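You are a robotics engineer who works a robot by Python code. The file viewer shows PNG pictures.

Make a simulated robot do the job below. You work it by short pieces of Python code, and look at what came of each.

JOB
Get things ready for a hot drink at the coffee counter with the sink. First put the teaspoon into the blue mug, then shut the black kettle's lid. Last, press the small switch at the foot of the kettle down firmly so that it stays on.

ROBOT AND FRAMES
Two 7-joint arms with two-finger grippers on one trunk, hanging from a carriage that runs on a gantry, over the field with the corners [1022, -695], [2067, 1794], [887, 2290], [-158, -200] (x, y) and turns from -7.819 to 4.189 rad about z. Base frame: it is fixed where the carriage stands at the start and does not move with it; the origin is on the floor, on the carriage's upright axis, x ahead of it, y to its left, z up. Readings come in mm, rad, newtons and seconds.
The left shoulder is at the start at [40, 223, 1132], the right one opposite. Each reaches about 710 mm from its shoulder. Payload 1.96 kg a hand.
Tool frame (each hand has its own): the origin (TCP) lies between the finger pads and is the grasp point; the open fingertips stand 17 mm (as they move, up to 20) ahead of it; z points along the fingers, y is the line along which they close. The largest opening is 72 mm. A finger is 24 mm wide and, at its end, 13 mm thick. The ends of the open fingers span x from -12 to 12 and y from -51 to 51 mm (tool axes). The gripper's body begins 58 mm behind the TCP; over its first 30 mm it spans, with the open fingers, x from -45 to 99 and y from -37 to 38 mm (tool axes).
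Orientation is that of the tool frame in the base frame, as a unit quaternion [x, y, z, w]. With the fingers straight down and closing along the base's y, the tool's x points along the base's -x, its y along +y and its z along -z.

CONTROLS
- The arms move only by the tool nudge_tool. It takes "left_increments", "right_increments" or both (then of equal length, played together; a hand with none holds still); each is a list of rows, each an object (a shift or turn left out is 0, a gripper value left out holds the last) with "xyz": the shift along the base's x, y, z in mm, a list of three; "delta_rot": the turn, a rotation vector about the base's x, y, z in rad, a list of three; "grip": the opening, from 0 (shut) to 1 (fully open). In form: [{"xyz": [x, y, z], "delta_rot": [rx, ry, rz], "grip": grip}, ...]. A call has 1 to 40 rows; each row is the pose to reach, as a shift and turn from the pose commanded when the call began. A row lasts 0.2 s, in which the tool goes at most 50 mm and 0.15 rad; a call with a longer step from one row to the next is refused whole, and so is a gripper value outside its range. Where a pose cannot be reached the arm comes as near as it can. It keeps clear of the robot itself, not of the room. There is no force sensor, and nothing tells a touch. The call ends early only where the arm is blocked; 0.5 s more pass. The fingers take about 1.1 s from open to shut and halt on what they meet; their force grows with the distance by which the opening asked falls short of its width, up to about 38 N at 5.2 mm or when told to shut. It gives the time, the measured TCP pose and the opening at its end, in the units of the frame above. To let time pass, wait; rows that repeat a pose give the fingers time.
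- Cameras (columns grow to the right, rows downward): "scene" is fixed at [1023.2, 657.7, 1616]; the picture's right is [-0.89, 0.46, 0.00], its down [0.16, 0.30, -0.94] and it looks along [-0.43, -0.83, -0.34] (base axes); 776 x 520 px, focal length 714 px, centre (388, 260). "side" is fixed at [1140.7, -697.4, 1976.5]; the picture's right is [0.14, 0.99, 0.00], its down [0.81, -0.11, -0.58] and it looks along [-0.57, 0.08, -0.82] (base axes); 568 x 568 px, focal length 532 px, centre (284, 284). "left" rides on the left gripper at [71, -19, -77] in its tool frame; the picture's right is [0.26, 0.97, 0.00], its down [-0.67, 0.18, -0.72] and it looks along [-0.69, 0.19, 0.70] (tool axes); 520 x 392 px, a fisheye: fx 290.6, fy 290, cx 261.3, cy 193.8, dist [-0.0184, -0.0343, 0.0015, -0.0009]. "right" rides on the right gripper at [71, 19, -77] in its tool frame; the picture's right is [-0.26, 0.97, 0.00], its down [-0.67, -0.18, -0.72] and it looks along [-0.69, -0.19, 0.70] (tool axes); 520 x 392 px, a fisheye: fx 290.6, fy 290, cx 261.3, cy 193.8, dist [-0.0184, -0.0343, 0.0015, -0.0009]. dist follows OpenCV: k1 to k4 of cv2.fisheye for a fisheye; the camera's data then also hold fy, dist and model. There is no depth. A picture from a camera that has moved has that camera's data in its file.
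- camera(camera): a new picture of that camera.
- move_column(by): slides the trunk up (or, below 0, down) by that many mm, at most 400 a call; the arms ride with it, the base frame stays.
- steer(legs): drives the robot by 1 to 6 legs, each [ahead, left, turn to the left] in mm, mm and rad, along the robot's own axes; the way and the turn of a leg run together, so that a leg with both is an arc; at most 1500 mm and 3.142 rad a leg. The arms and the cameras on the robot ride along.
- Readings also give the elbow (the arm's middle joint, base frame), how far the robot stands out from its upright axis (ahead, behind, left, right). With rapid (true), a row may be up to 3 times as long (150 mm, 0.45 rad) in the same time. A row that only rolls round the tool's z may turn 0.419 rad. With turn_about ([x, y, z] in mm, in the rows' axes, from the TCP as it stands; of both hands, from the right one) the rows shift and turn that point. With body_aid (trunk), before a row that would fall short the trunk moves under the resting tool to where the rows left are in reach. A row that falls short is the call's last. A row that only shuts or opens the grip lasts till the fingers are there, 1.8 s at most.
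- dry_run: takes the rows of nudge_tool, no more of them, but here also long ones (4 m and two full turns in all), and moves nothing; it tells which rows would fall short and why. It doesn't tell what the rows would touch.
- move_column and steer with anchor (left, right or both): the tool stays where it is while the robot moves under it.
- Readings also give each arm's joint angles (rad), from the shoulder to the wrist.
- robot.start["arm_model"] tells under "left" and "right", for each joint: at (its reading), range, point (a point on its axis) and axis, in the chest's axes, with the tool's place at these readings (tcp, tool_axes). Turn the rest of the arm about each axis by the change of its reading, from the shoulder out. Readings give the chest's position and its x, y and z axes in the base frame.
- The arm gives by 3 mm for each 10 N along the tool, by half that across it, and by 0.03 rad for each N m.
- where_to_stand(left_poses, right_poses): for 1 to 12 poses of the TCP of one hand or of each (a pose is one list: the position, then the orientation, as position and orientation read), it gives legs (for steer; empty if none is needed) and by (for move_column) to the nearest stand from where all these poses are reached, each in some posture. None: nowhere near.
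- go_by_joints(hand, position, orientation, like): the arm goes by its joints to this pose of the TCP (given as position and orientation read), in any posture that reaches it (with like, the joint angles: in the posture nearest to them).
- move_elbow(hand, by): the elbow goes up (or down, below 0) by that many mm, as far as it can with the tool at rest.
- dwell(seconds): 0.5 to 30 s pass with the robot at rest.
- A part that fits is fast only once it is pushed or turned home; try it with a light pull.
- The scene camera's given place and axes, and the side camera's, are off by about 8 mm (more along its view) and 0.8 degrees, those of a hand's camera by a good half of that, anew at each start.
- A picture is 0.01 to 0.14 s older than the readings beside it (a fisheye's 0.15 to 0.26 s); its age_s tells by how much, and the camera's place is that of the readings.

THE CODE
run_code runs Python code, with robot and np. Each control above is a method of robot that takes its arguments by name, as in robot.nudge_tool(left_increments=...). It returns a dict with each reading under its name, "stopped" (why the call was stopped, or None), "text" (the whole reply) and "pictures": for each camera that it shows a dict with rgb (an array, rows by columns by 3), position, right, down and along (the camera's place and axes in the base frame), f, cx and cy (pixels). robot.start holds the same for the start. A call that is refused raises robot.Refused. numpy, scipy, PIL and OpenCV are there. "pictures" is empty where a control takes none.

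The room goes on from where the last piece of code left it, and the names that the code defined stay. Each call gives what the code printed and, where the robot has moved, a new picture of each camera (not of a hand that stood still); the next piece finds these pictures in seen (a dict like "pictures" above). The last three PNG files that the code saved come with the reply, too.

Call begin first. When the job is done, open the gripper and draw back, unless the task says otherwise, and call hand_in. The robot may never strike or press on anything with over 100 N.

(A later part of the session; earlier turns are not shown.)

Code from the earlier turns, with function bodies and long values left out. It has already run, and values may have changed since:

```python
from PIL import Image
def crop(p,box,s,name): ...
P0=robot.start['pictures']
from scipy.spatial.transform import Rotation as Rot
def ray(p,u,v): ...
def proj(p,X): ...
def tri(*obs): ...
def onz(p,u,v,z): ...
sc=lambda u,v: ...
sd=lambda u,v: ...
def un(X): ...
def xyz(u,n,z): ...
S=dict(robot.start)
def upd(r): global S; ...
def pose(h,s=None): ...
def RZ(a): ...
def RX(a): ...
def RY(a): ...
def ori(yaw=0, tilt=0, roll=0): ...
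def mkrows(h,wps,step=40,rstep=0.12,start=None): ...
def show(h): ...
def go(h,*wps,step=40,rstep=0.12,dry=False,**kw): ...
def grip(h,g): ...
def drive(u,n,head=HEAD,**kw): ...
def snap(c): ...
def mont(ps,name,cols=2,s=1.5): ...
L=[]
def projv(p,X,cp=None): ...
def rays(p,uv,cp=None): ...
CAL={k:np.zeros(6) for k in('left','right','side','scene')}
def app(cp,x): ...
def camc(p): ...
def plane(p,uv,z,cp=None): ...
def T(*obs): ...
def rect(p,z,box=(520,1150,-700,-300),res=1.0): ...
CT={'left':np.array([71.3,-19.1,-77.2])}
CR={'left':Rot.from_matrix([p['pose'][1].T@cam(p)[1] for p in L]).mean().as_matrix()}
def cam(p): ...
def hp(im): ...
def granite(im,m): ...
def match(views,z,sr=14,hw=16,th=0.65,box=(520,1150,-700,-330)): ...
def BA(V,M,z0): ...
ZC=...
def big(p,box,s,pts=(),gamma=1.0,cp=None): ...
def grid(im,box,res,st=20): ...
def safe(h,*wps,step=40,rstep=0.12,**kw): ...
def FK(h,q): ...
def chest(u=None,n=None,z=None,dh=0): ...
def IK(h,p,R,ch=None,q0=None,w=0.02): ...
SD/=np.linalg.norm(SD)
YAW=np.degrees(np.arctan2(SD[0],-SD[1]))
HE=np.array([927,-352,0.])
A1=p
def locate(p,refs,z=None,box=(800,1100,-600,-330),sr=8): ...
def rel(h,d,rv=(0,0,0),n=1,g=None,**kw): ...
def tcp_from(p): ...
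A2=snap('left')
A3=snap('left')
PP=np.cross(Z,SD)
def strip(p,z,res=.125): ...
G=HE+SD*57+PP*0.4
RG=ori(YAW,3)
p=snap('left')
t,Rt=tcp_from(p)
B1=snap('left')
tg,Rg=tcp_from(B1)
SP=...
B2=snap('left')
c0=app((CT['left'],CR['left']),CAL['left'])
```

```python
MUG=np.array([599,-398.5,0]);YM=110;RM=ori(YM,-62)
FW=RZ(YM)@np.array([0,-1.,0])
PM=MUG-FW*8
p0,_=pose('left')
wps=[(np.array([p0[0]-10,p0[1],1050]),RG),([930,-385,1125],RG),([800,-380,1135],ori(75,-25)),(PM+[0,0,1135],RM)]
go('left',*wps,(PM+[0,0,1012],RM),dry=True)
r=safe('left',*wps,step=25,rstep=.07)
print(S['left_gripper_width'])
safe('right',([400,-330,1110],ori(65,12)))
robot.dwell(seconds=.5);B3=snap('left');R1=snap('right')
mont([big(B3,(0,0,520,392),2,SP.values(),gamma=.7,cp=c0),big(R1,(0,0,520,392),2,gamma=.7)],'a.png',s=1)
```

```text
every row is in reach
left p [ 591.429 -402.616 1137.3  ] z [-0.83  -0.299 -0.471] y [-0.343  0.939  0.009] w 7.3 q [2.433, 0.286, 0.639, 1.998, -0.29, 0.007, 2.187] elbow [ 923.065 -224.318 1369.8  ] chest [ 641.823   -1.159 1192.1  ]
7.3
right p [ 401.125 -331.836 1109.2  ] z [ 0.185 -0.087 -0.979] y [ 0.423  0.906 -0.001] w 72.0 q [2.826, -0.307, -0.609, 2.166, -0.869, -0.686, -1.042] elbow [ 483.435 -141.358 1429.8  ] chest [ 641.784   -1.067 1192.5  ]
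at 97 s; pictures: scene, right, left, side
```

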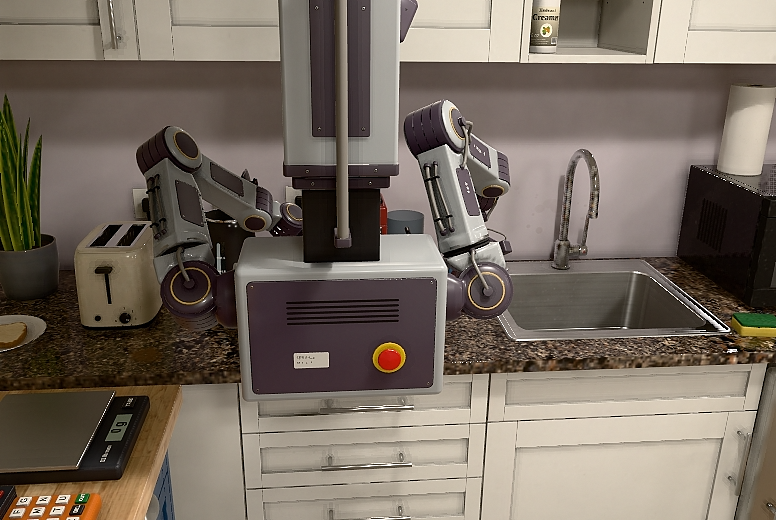

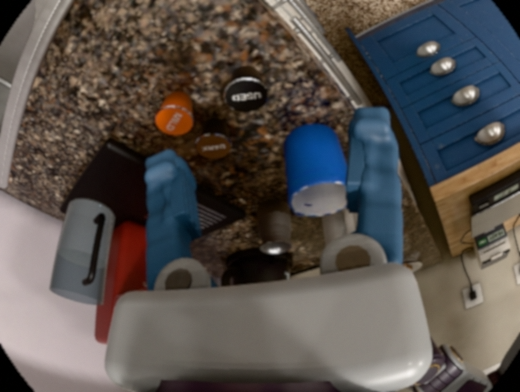

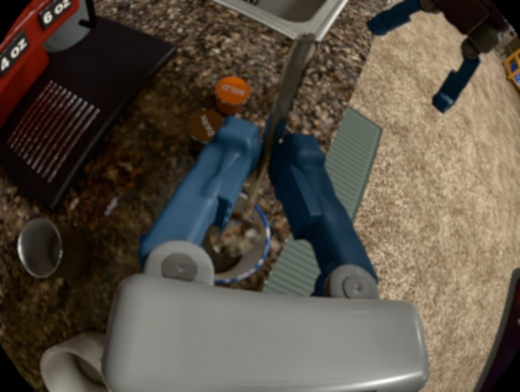

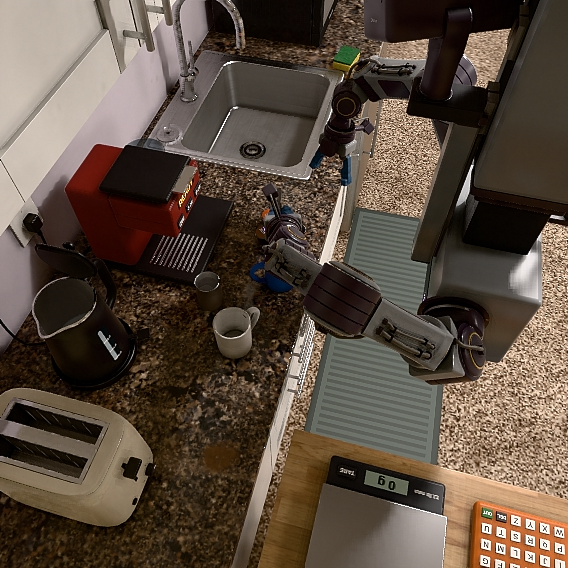

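```python
safe('right',([440,-310,1065],ori(58,35)))
safe('left',(PM+[0,0,1088],RM),step=15)
robot.dwell(seconds=.5);B3=snap('left');R1=snap('right')
t,Rt=pose('left')
rim=[MUG+[39*np.cos(a),39*np.sin(a),1005] for a in np.arange(0,6.28,.4)]
sp=[t+Rt@v for v in SP.values()];print(np.array(sp))
mont([big(B3,(110,0,410,300),3,rim+sp,gamma=.7),big(R1,(130,80,430,380),3,rim+sp,gamma=.7)],'a.png',s=1)
```

```text
right p [ 439.186 -306.757 1065.5  ] z [ 0.49  -0.31  -0.815] y [ 0.534  0.846 -0.001] w 72.0 q [2.777, -0.091, -0.637, 2.491, -0.942, -0.257, -1.265] elbow [ 427.602 -155.35  1429.5  ] chest [ 641.823   -1.159 1192.5  ]
left p [ 590.923 -400.117 1086.2  ] z [-0.828 -0.303 -0.472] y [-0.343  0.939 -0.003] w 7.3 q [2.307, 0.243, 0.581, 2.005, -0.36, 0.113, 2.07] elbow [ 913.414 -250.165 1347.2  ] chest [ 641.784   -1.067 1192.2  ]
[[ 555.354 -412.764 1130.039]
 [ 604.195 -395.789 1048.267]
 [ 618.894 -390.782 1005.841]
 [ 599.59  -397.79  1026.021]
 [ 604.335 -381.701 1030.696]
 [ 613.557 -407.076 1030.706]]
at 101 s; pictures: scene, right, left, side, a.png
```

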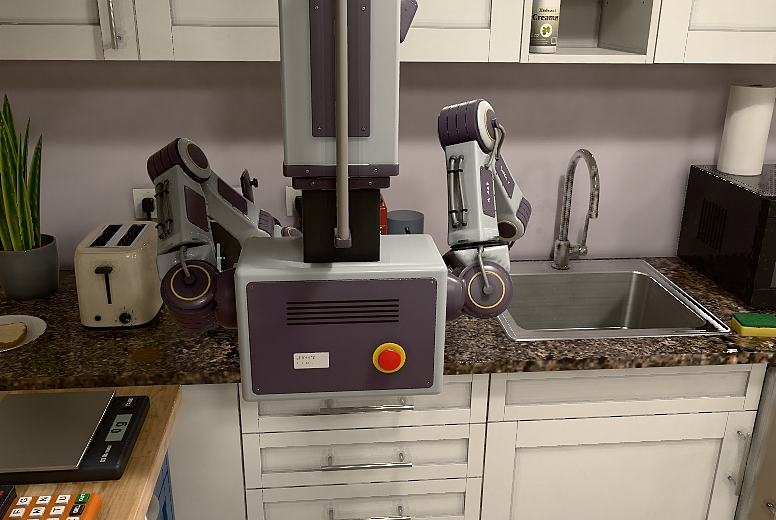

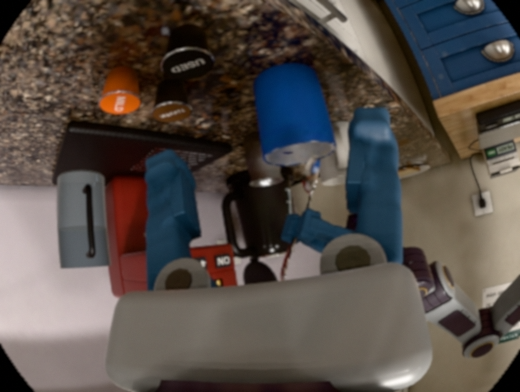

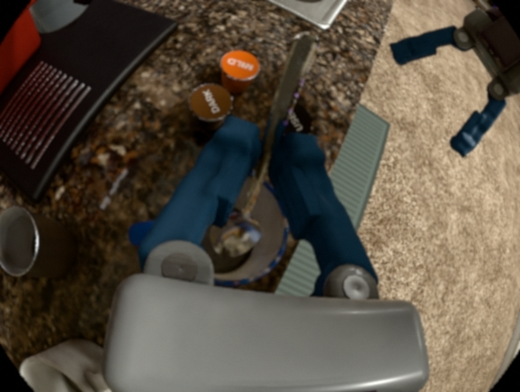

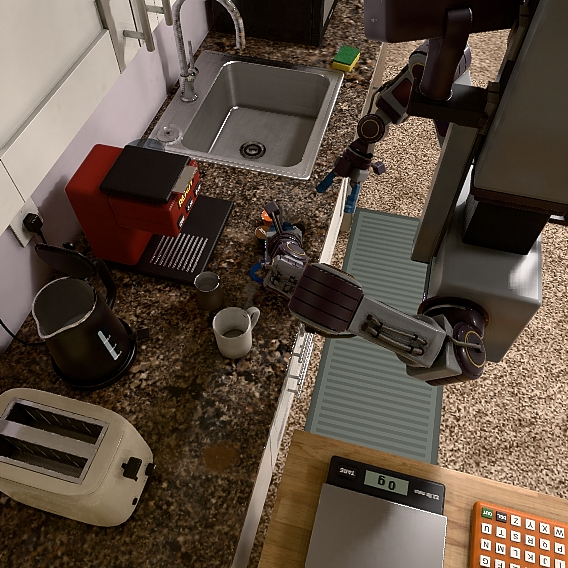

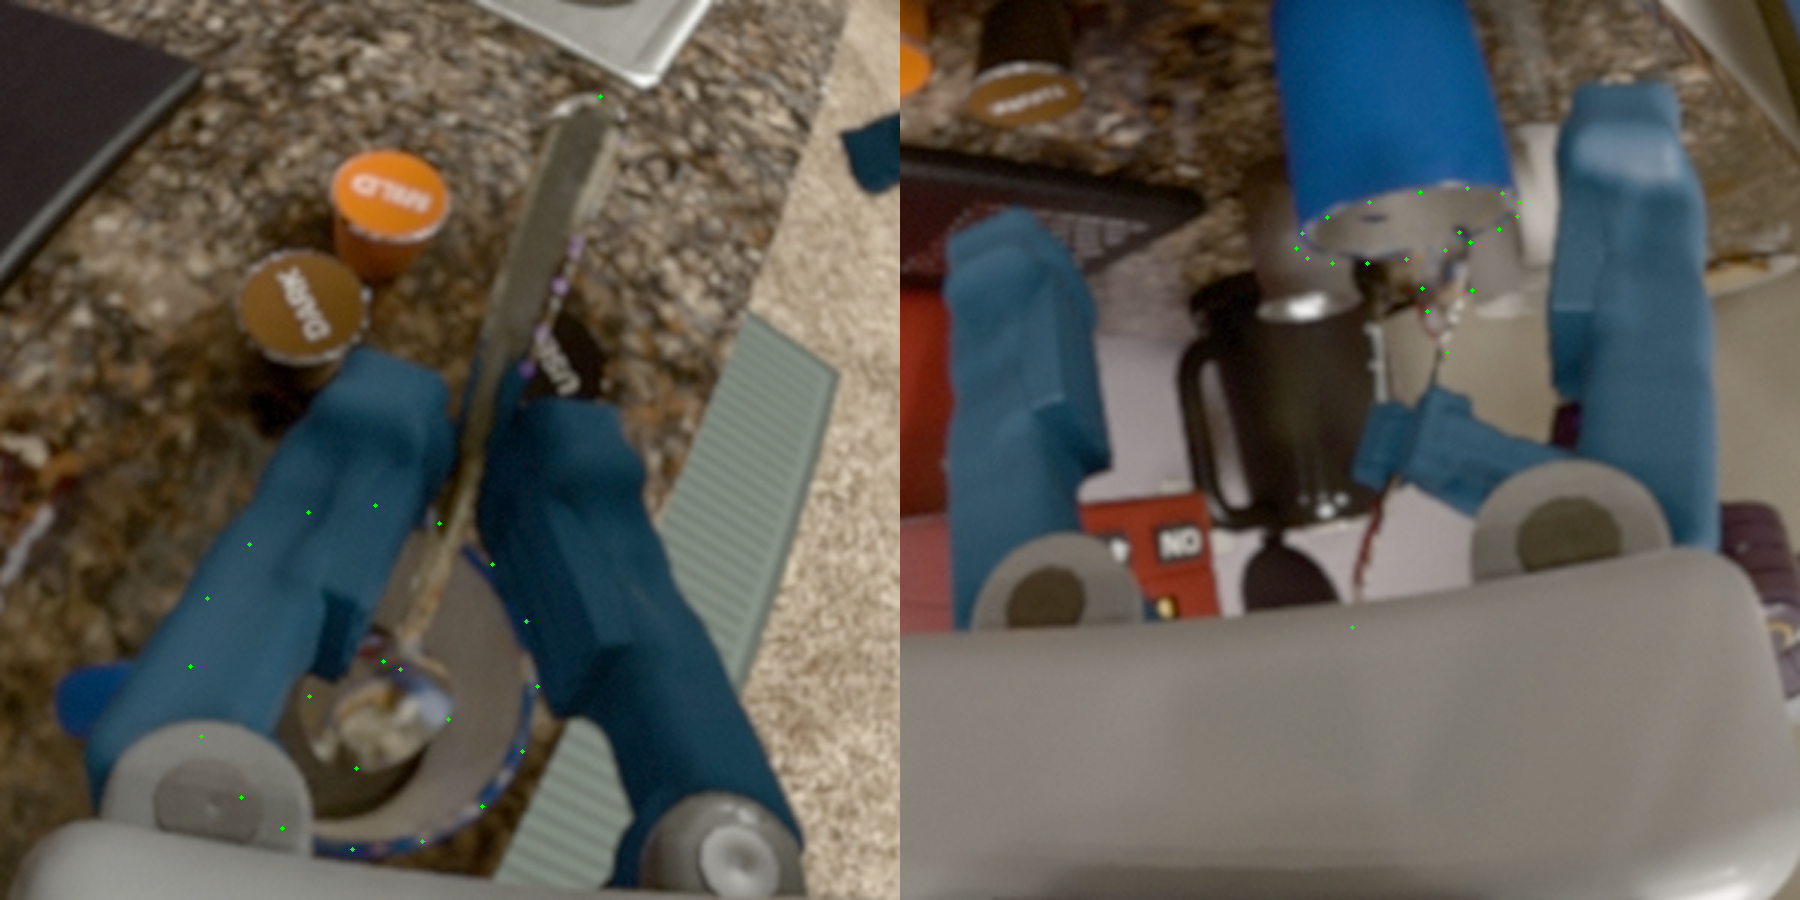

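```python
r=safe('left',(PM+[0,0,1022],RM),step=10)
robot.dwell(seconds=.5);B4=snap('left');R2=snap('right')
t,Rt=pose('left');sp=[t+Rt@v for v in SP.values()];print(np.array(sp),S['left_gripper_width'])
mont([big(B4,(110,0,410,300),3,rim+sp,gamma=.7),big(R2,(220,80,400,260),5,rim+sp,gamma=.7)],'a.png',s=1)
```

```text
left p [ 591.443 -399.031 1022.8  ] z [-0.832 -0.301 -0.465] y [-0.341  0.94   0.001] w 7.3 q [2.096, 0.211, 0.538, 1.951, -0.443, 0.197, 1.913] elbow [ 908.942 -276.983 1301.5  ] chest [ 641.784   -1.067 1192.2  ]
[[ 556.198 -411.629 1066.914]
 [ 604.423 -394.709  984.765]
 [ 618.794 -389.708  942.226]
 [ 599.637 -396.688  962.555]
 [ 604.451 -380.611  967.201]
 [ 613.621 -406.005  967.123]] 7.3
at 103 s; pictures: scene, left, side, a.png
```

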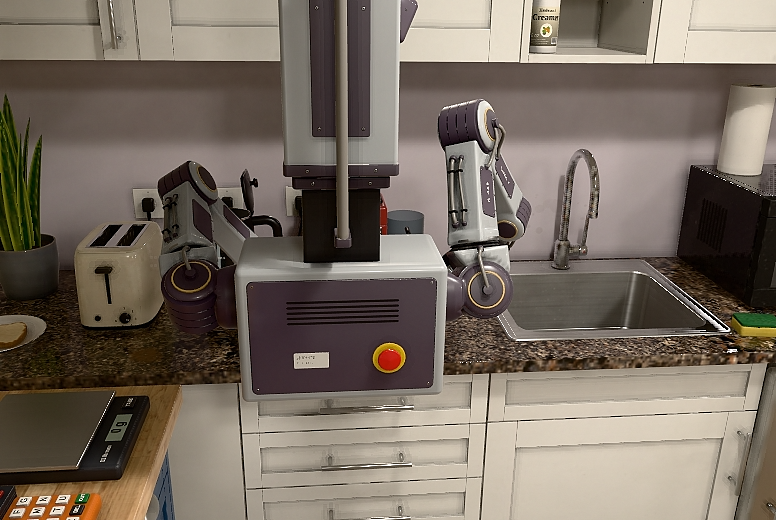

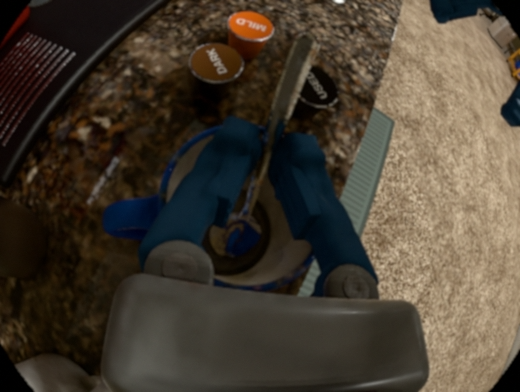

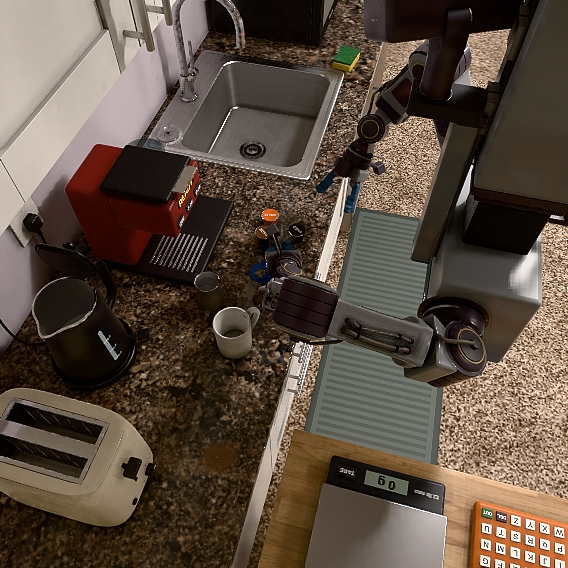

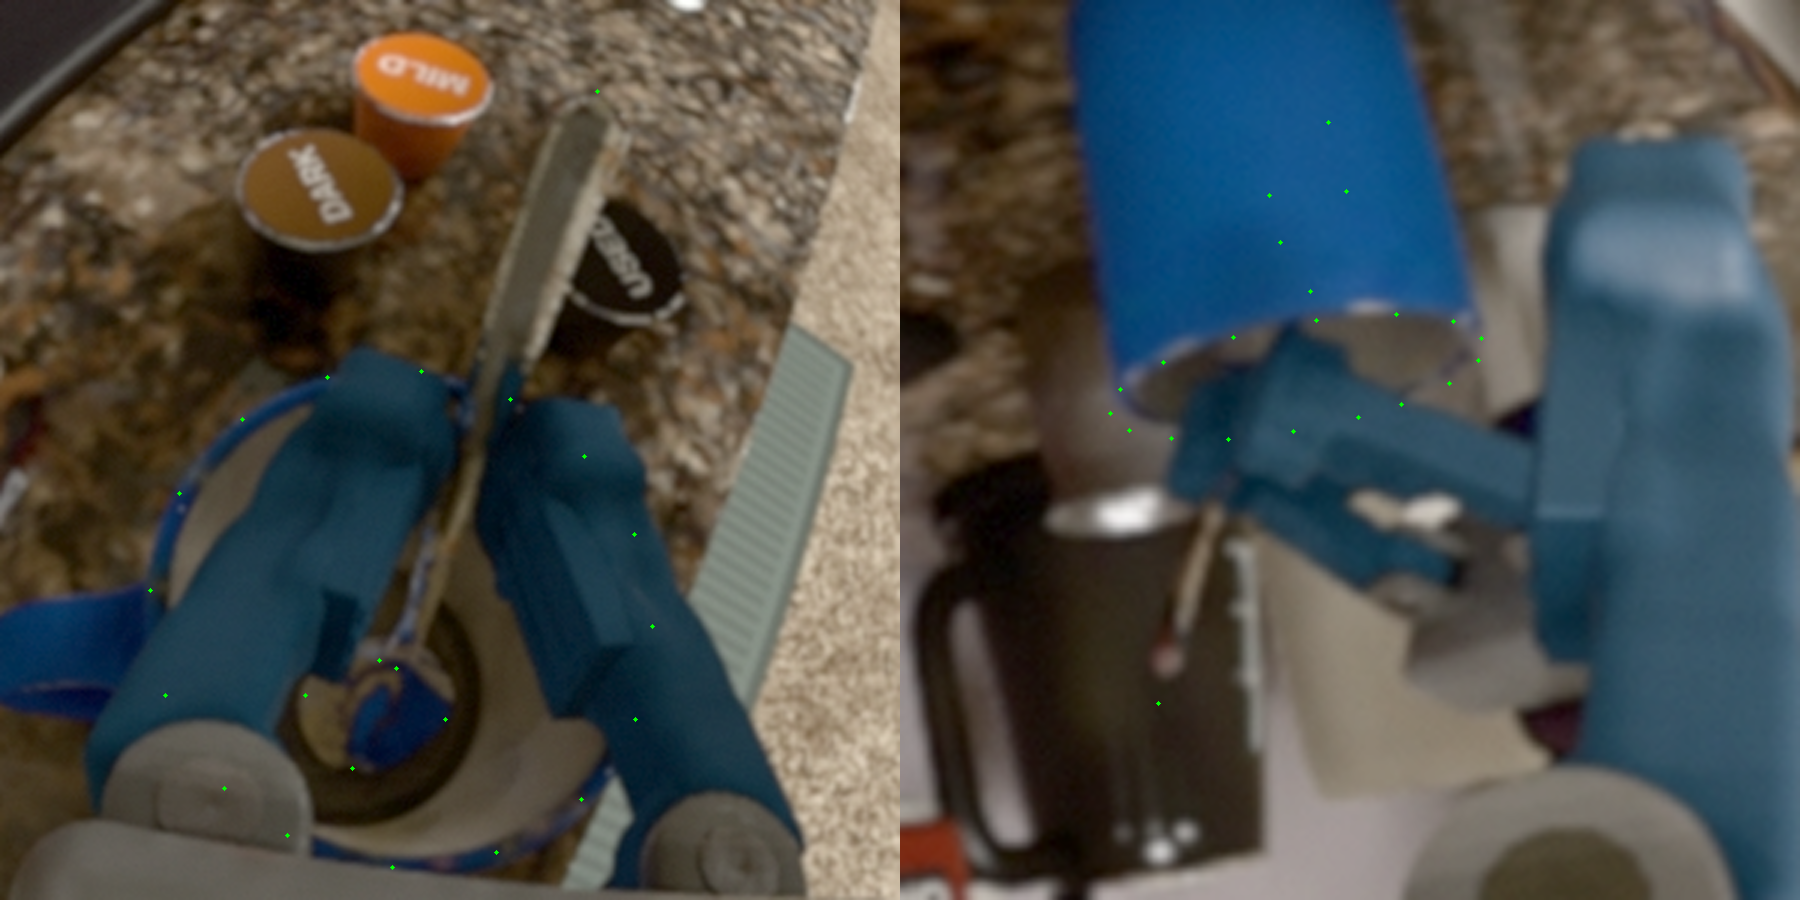

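```python
rel('left',[0.3,-1.2,-12],n=4);robot.dwell(seconds=.5);show('left');B5=snap('left');R3=snap('right')
upd(robot.nudge_tool(left_increments=[{'grip':g} for g in (.12,.15,.18,.21,.21,.21)]));print(S['left_gripper_width'])
robot.dwell(seconds=1);B6=snap('left');R4=snap('right')
mont([big(B5,(110,0,410,300),3,rim,gamma=.7),big(R3,(220,80,400,260),5,rim,gamma=.7),big(B6,(110,0,410,300),3,rim,gamma=.7),big(R4,(220,80,400,260),5,rim,gamma=.7)],'a.png',s=.8)
```

```text
left p [ 593.002 -401.197 1010.8  ] z [-0.834 -0.299 -0.464] y [-0.338  0.941  0.001] w 7.3 q [2.056, 0.206, 0.527, 1.927, -0.459, 0.199, 1.888] elbow [ 906.004 -280.059 1292.1  ] chest [ 641.823   -1.159 1192.2  ]
15.1
at 107 s; pictures: scene, left, side, a.png
```

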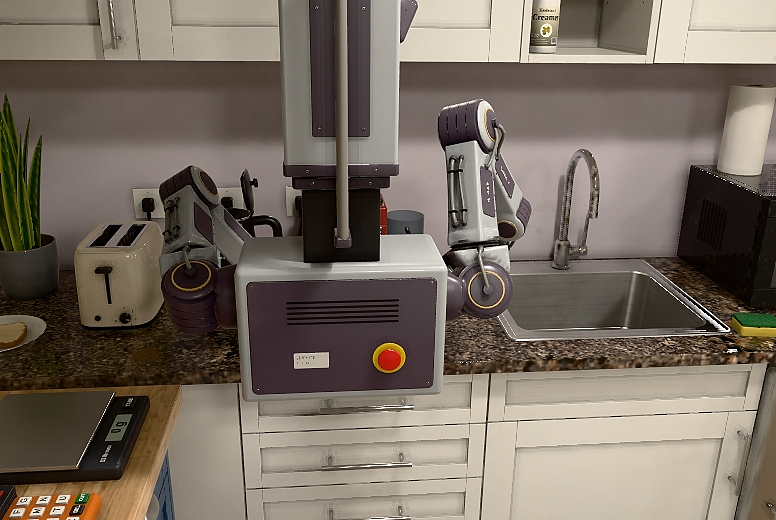

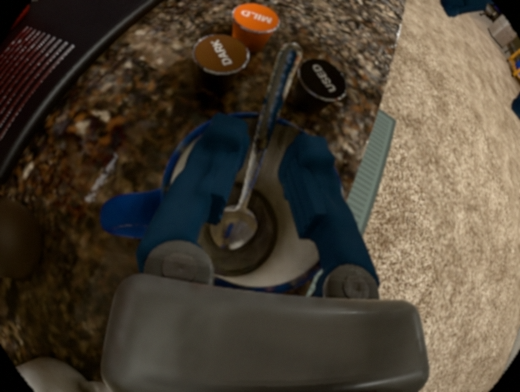

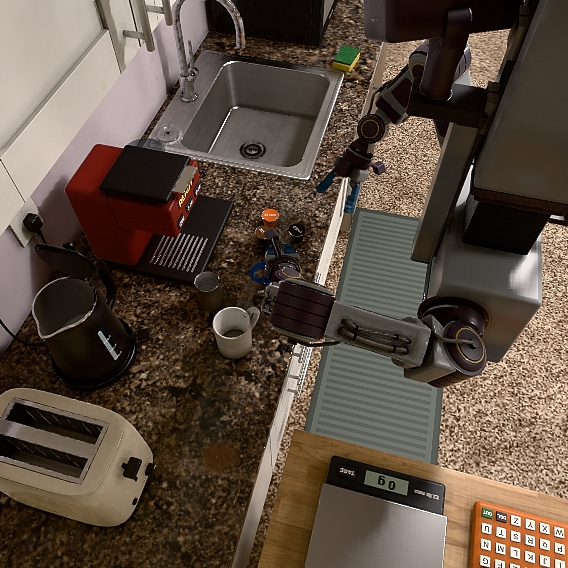

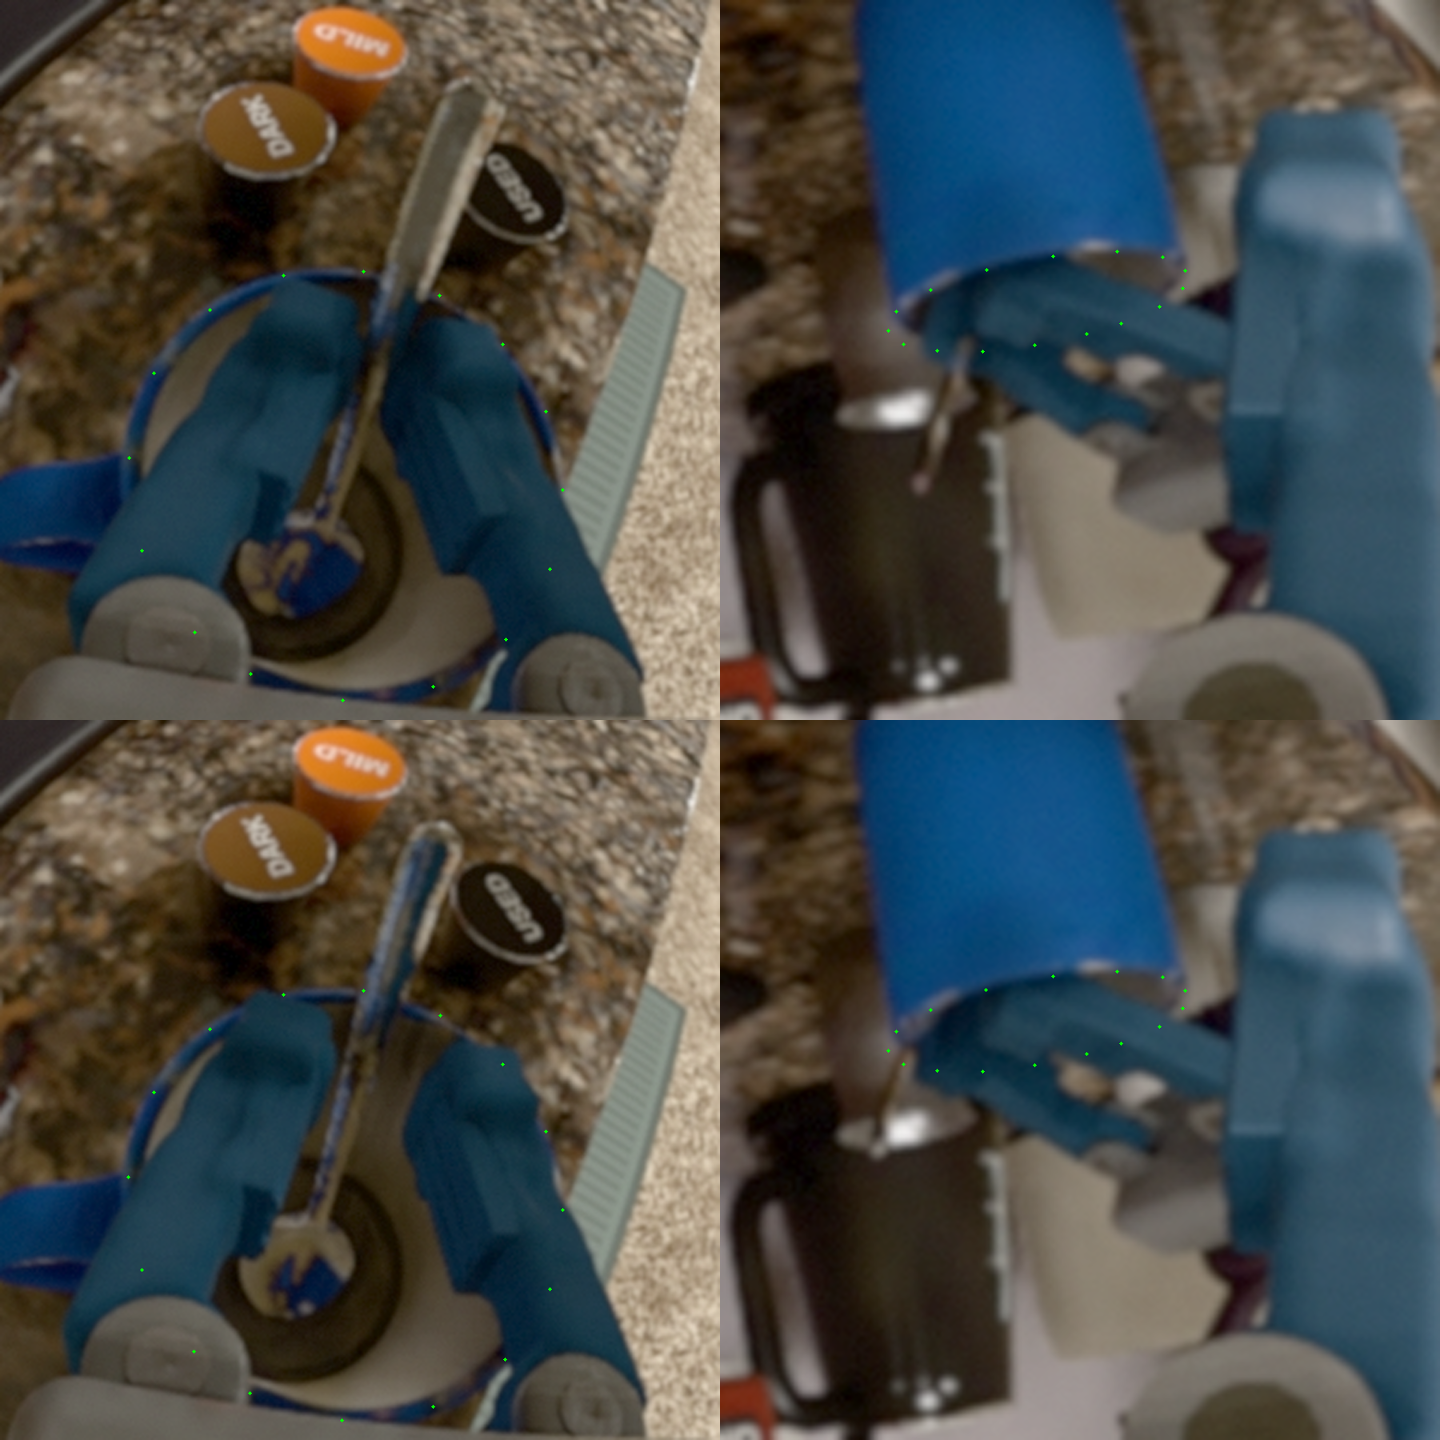

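```python
t,Rt=pose('left')
safe('left',(t+FW*10+[0,0,25],Rt),(t+FW*40+[0,0,110],Rt),step=15)
robot.dwell(seconds=.5);B7=snap('left');R5=snap('right');sd1=snap('side')
mont([big(B7,(110,0,410,300),3,rim,gamma=.7),big(R5,(220,40,400,220),5,rim,gamma=.7)],'a.png',s=1)
```

```text
left p [ 629.935 -389.713 1120.   ] z [-0.831 -0.302 -0.467] y [-0.342  0.939  0.002] w 15.1 q [2.454, 0.391, 0.525, 2.122, -0.351, 0.023, 2.054] elbow [ 950.431 -217.173 1370.6  ] chest [ 641.823   -1.159 1192.1  ]
at 110 s; pictures: scene, left, side, a.png
```

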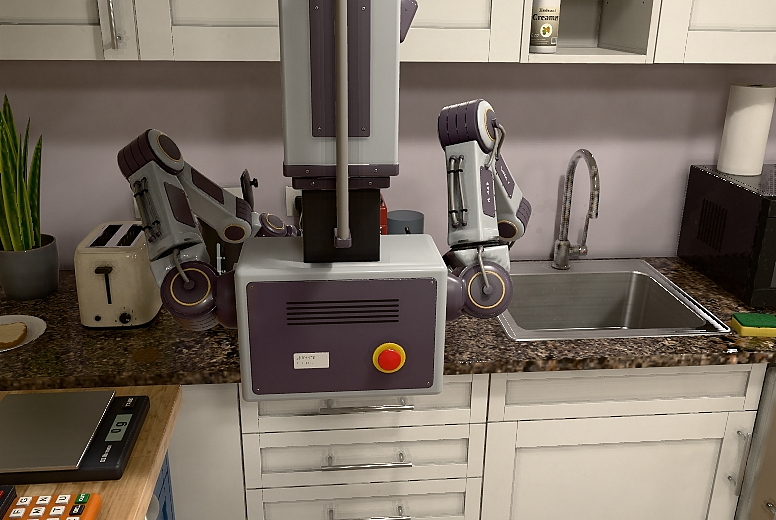

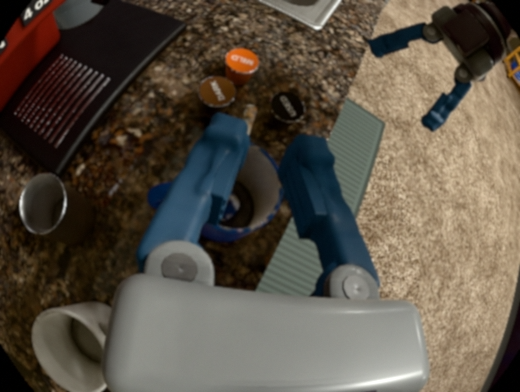

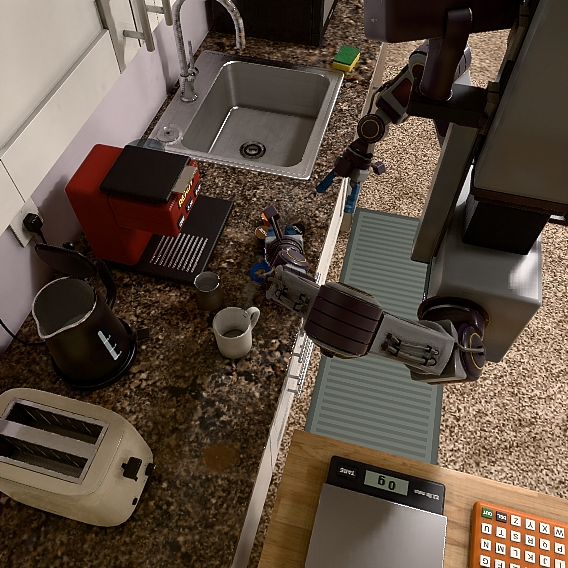

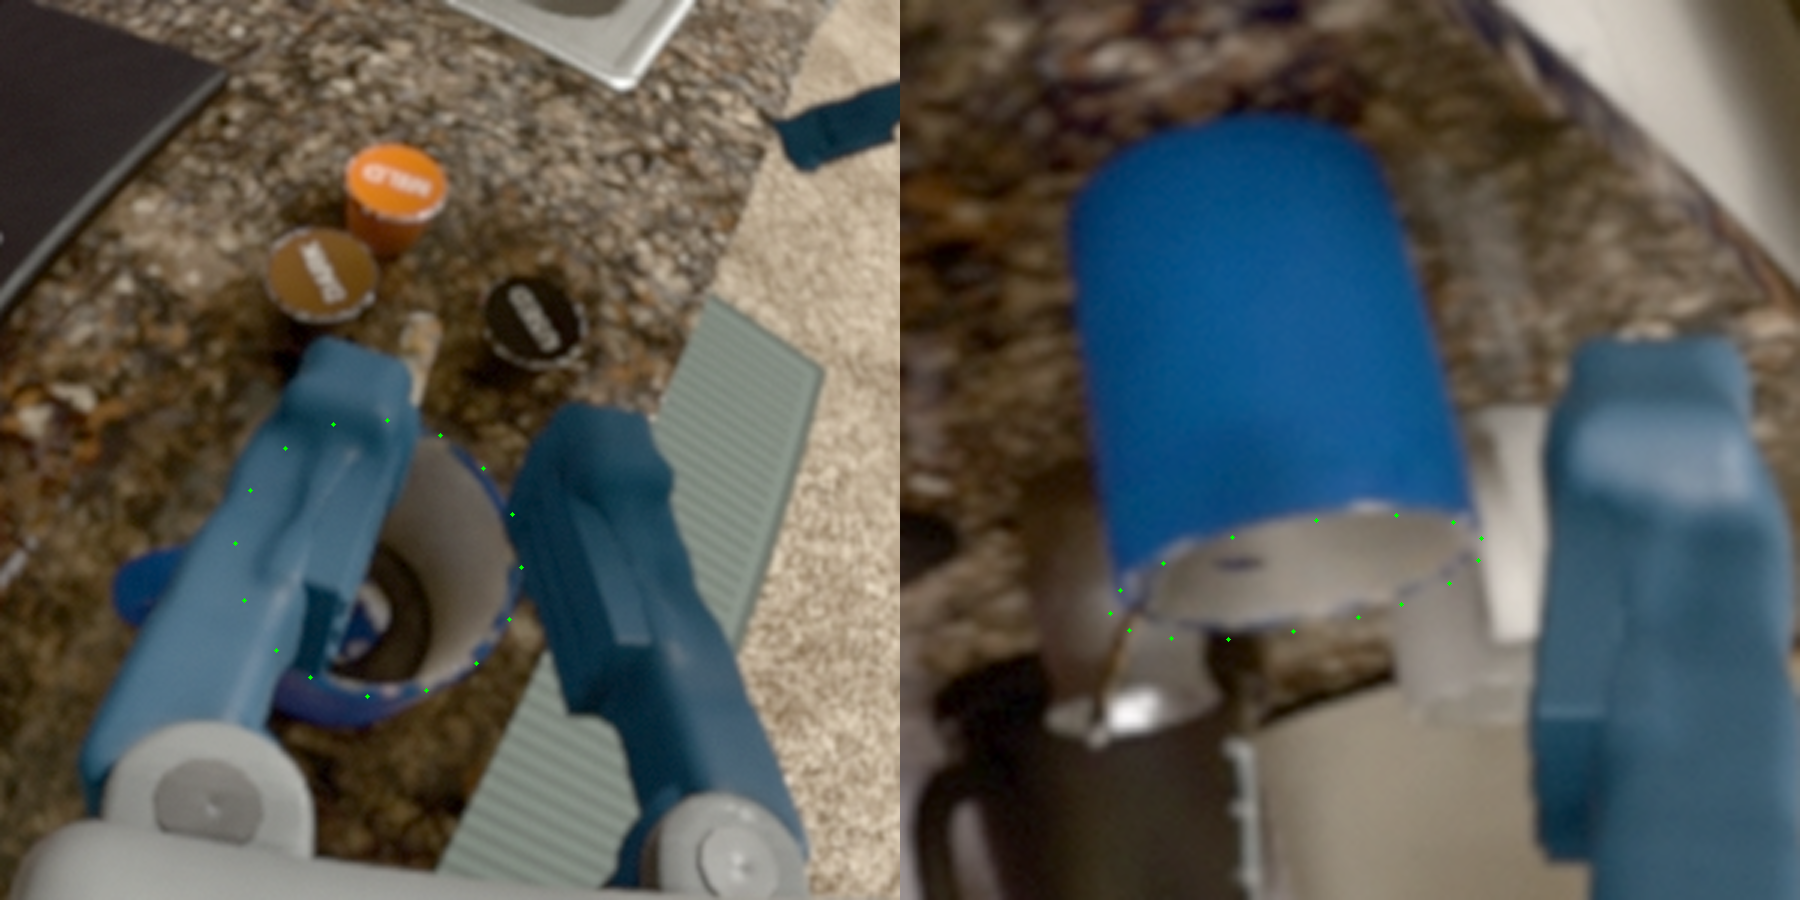

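```python
safe('right',([400,-290,1150],ori(35,15)))
safe('left',([760,-380,1150],ori(70,-25)),([880,-420,1170],ori(20,15)),([900,-480,1180],ori(0,40)))
grip('left',1)
drive(720,-40,anchor='left');show('left');show('right')
K=[]
robot.dwell(seconds=.5);K.append(snap('left'))
for p,R in [([810,-500,1200],ori(25,38)),([990,-500,1220],ori(-28,30)),([900,-540,1260],ori(0,20))]:
    if safe('left',(p,R)): robot.dwell(seconds=.5);K.append(snap('left'))
mont([big(p,(0,0,520,392),1.75,gamma=.6) for p in K],'a.png',s=1)
```

```text
NOT MOVED: right hand would fall short: row 3, 4, 5 (row 3: the arm would meet the robot's body; short by 8.0 mm and 0.052 rad; another posture of the arm reaches the last pose; with body_aid the robot looks for a place from which the rows are in reach)
left p [ 901.155 -477.076 1180.2  ] z [-0.    -0.644 -0.765] y [ 1.    -0.002  0.002] w 15.1 q [2.857, -0.218, -0.387, 1.925, -0.454, -0.257, 0.077] elbow [ 820.056 -139.575 1431.9  ] chest [ 641.823   -1.159 1192.   ]
left width 72.1
robot [670.321 -16.096  -1.969]
left p [ 899.674 -478.456 1180.9  ] z [-0.    -0.644 -0.765] y [ 1.    -0.002  0.002] w 72.1 q [2.925, -0.295, -0.319, 2.002, -0.443, -0.239, 0.141] elbow [ 825.282 -137.816 1433.   ] chest [ 670.708  -17.018 1192.6  ]
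right p [ 465.667 -321.022 1067.   ] z [ 0.487 -0.308 -0.817] y [ 0.534  0.846 -0.001] w 72.0 q [2.78, -0.093, -0.635, 2.489, -0.942, -0.26, -1.262] elbow [ 454.77  -167.375 1427.2  ] chest [ 670.708  -17.018 1192.6  ]
NOT MOVED: left hand would fall short: row 2, 3, 4 (row 2: the arm would meet the robot's body; short by 17.0 mm and 0.087 rad; another posture of the arm reaches the last pose; with body_aid the robot looks for a place from which the rows are in reach)
left p [ 991.877 -499.196 1220.2  ] z [-0.234 -0.441 -0.867] y [ 0.883 -0.47   0.001] w 72.1 q [2.735, 0.168, -0.478, 1.419, -0.742, -0.826, -0.316] elbow [ 948.207 -176.464 1415.   ] chest [ 670.747  -17.11  1192.6  ]
left p [ 900.019 -540.016 1259.   ] z [-0.003 -0.34  -0.94 ] y [ 1.     0.003 -0.005] w 72.1 q [2.613, -0.026, -0.182, 1.075, -0.414, -1.171, 0.291] elbow [ 892.229 -212.856 1403.2  ] chest [ 670.747  -17.11  1192.6  ]
at 122 s; pictures: scene, right, left, side, a.png
```

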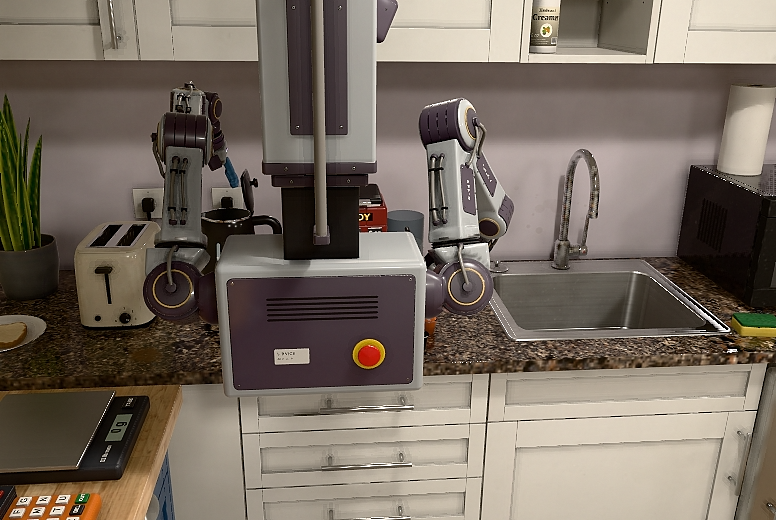

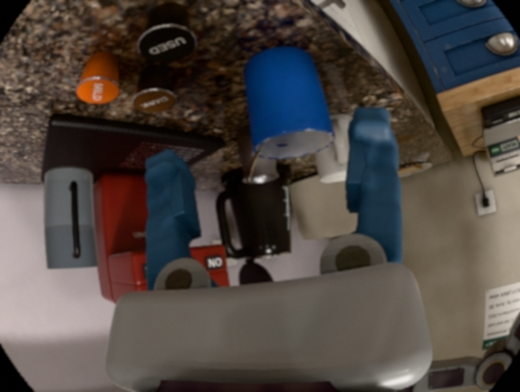

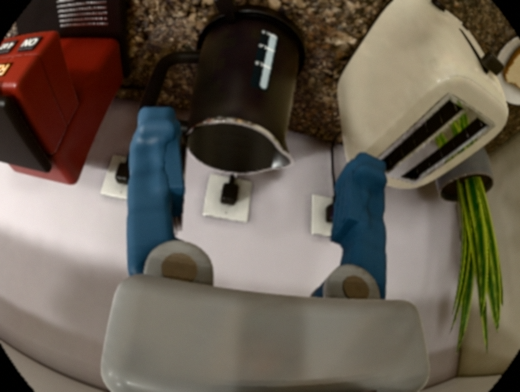

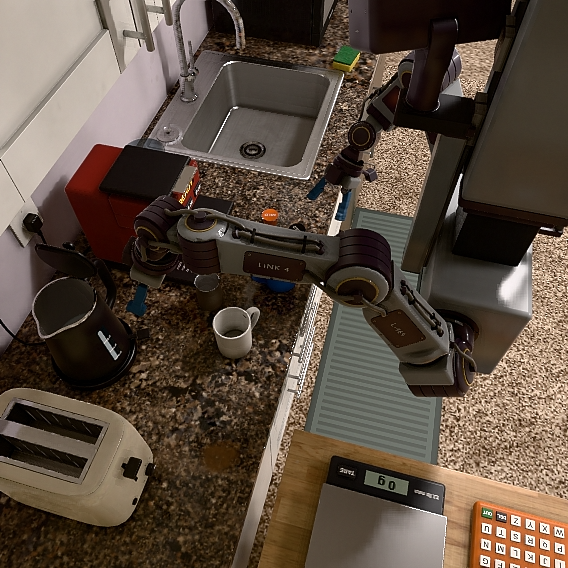

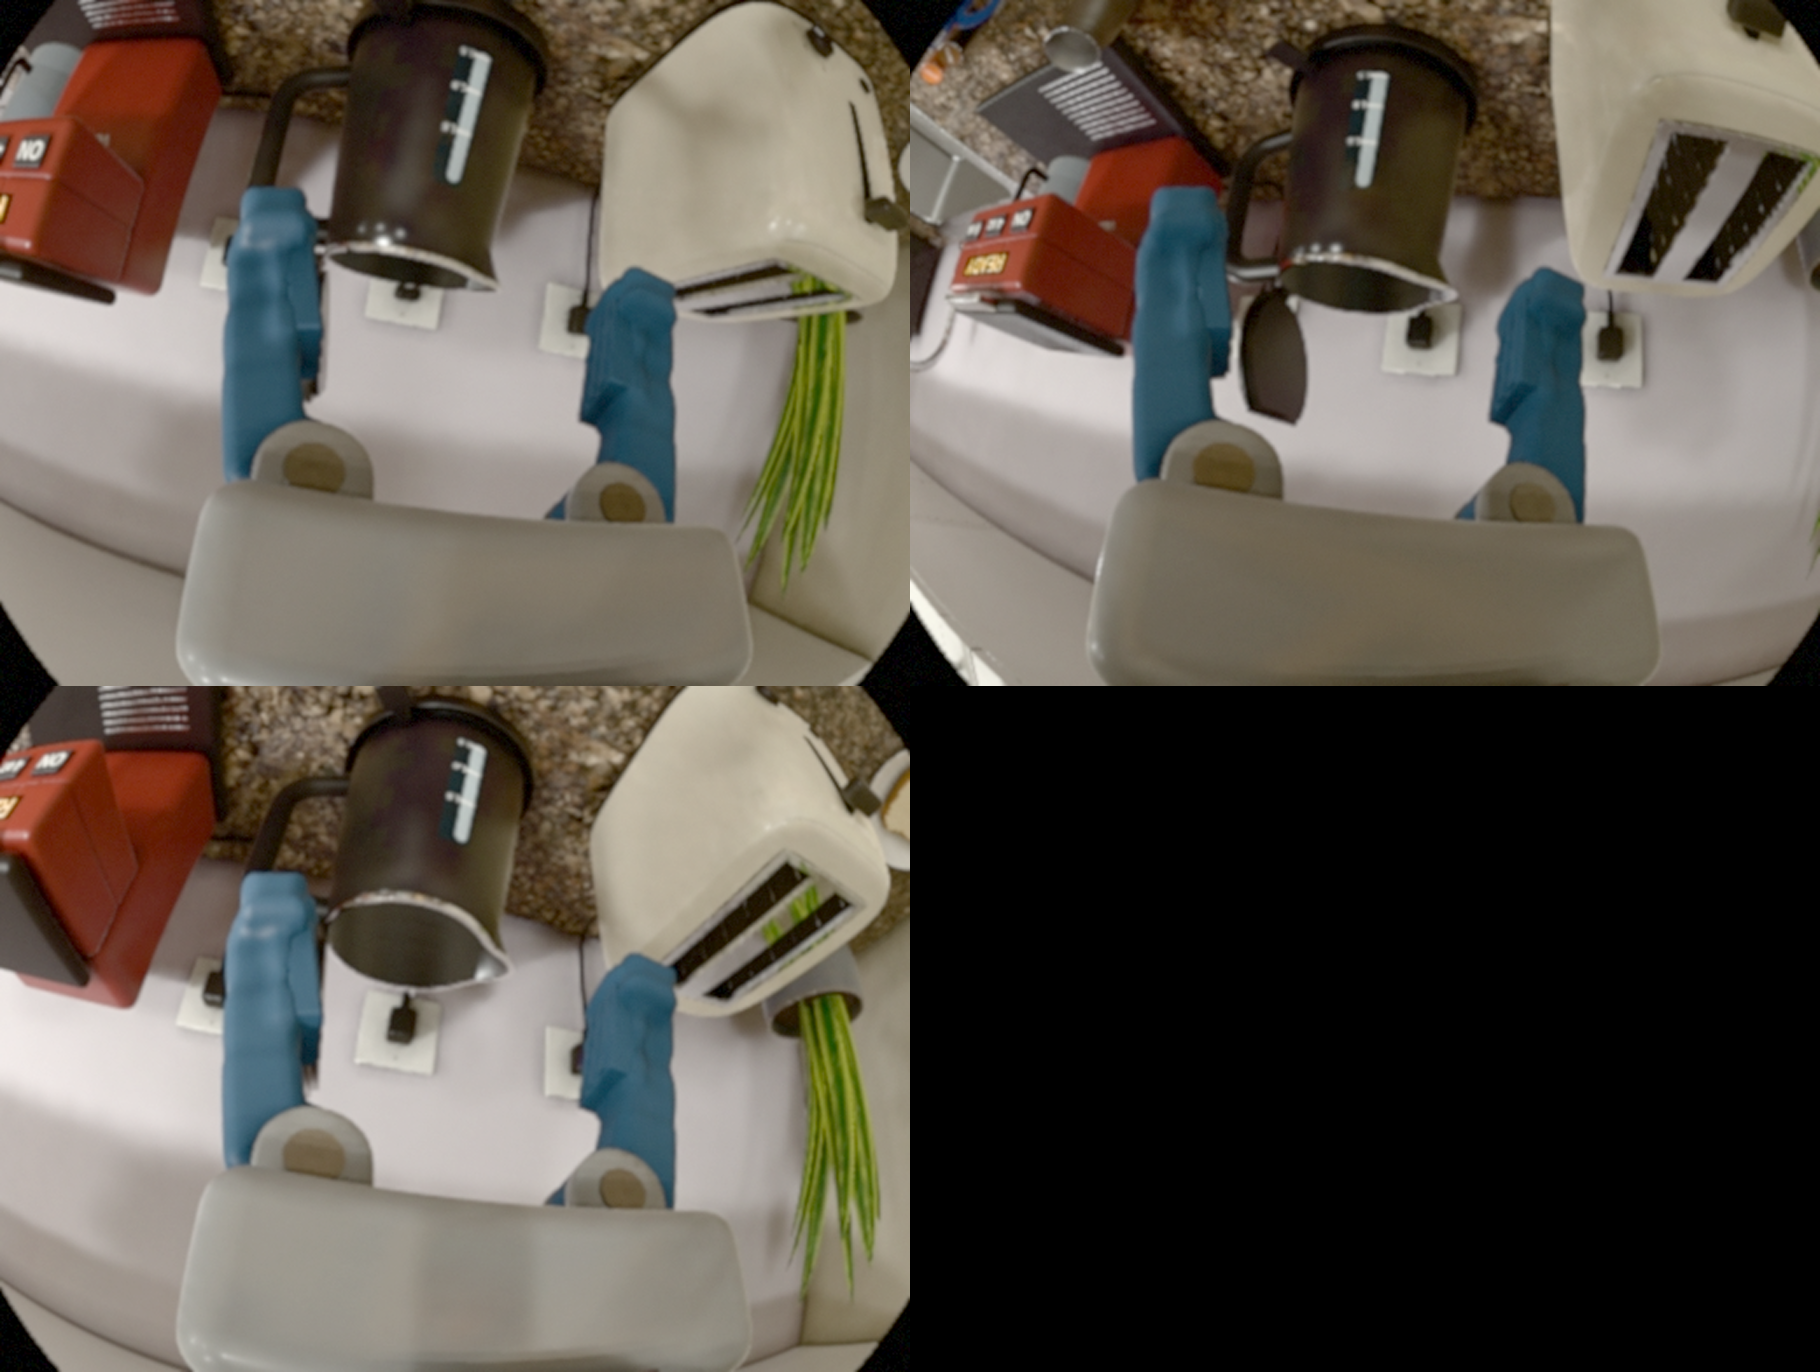

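```python
ok=safe('right',([330,-320,1120],ori(30,20)),([280,-290,1150],ori(10,10)))
mont([big(P0['scene'],(180,160,300,320),7,gamma=.6),big(P0['side'],(20,230,170,390),7,gamma=.6)],'a.png',s=1)
mont([big(K[1],(170,10,330,250),5,gamma=.55),big(K[2],(170,0,330,240),5,gamma=.55)],'b.png',s=1)
```

```text
right p [ 279.536 -291.977 1148.   ] z [ 0.034 -0.171 -0.985] y [0.985 0.172 0.004] w 72.0 q [2.831, -0.199, -1.114, 2.152, -0.805, -0.792, -0.602] elbow [ 473.804 -147.351 1437.2  ] chest [ 670.747  -17.11  1192.6  ]
at 125 s; pictures: scene, right, side, b.png
```

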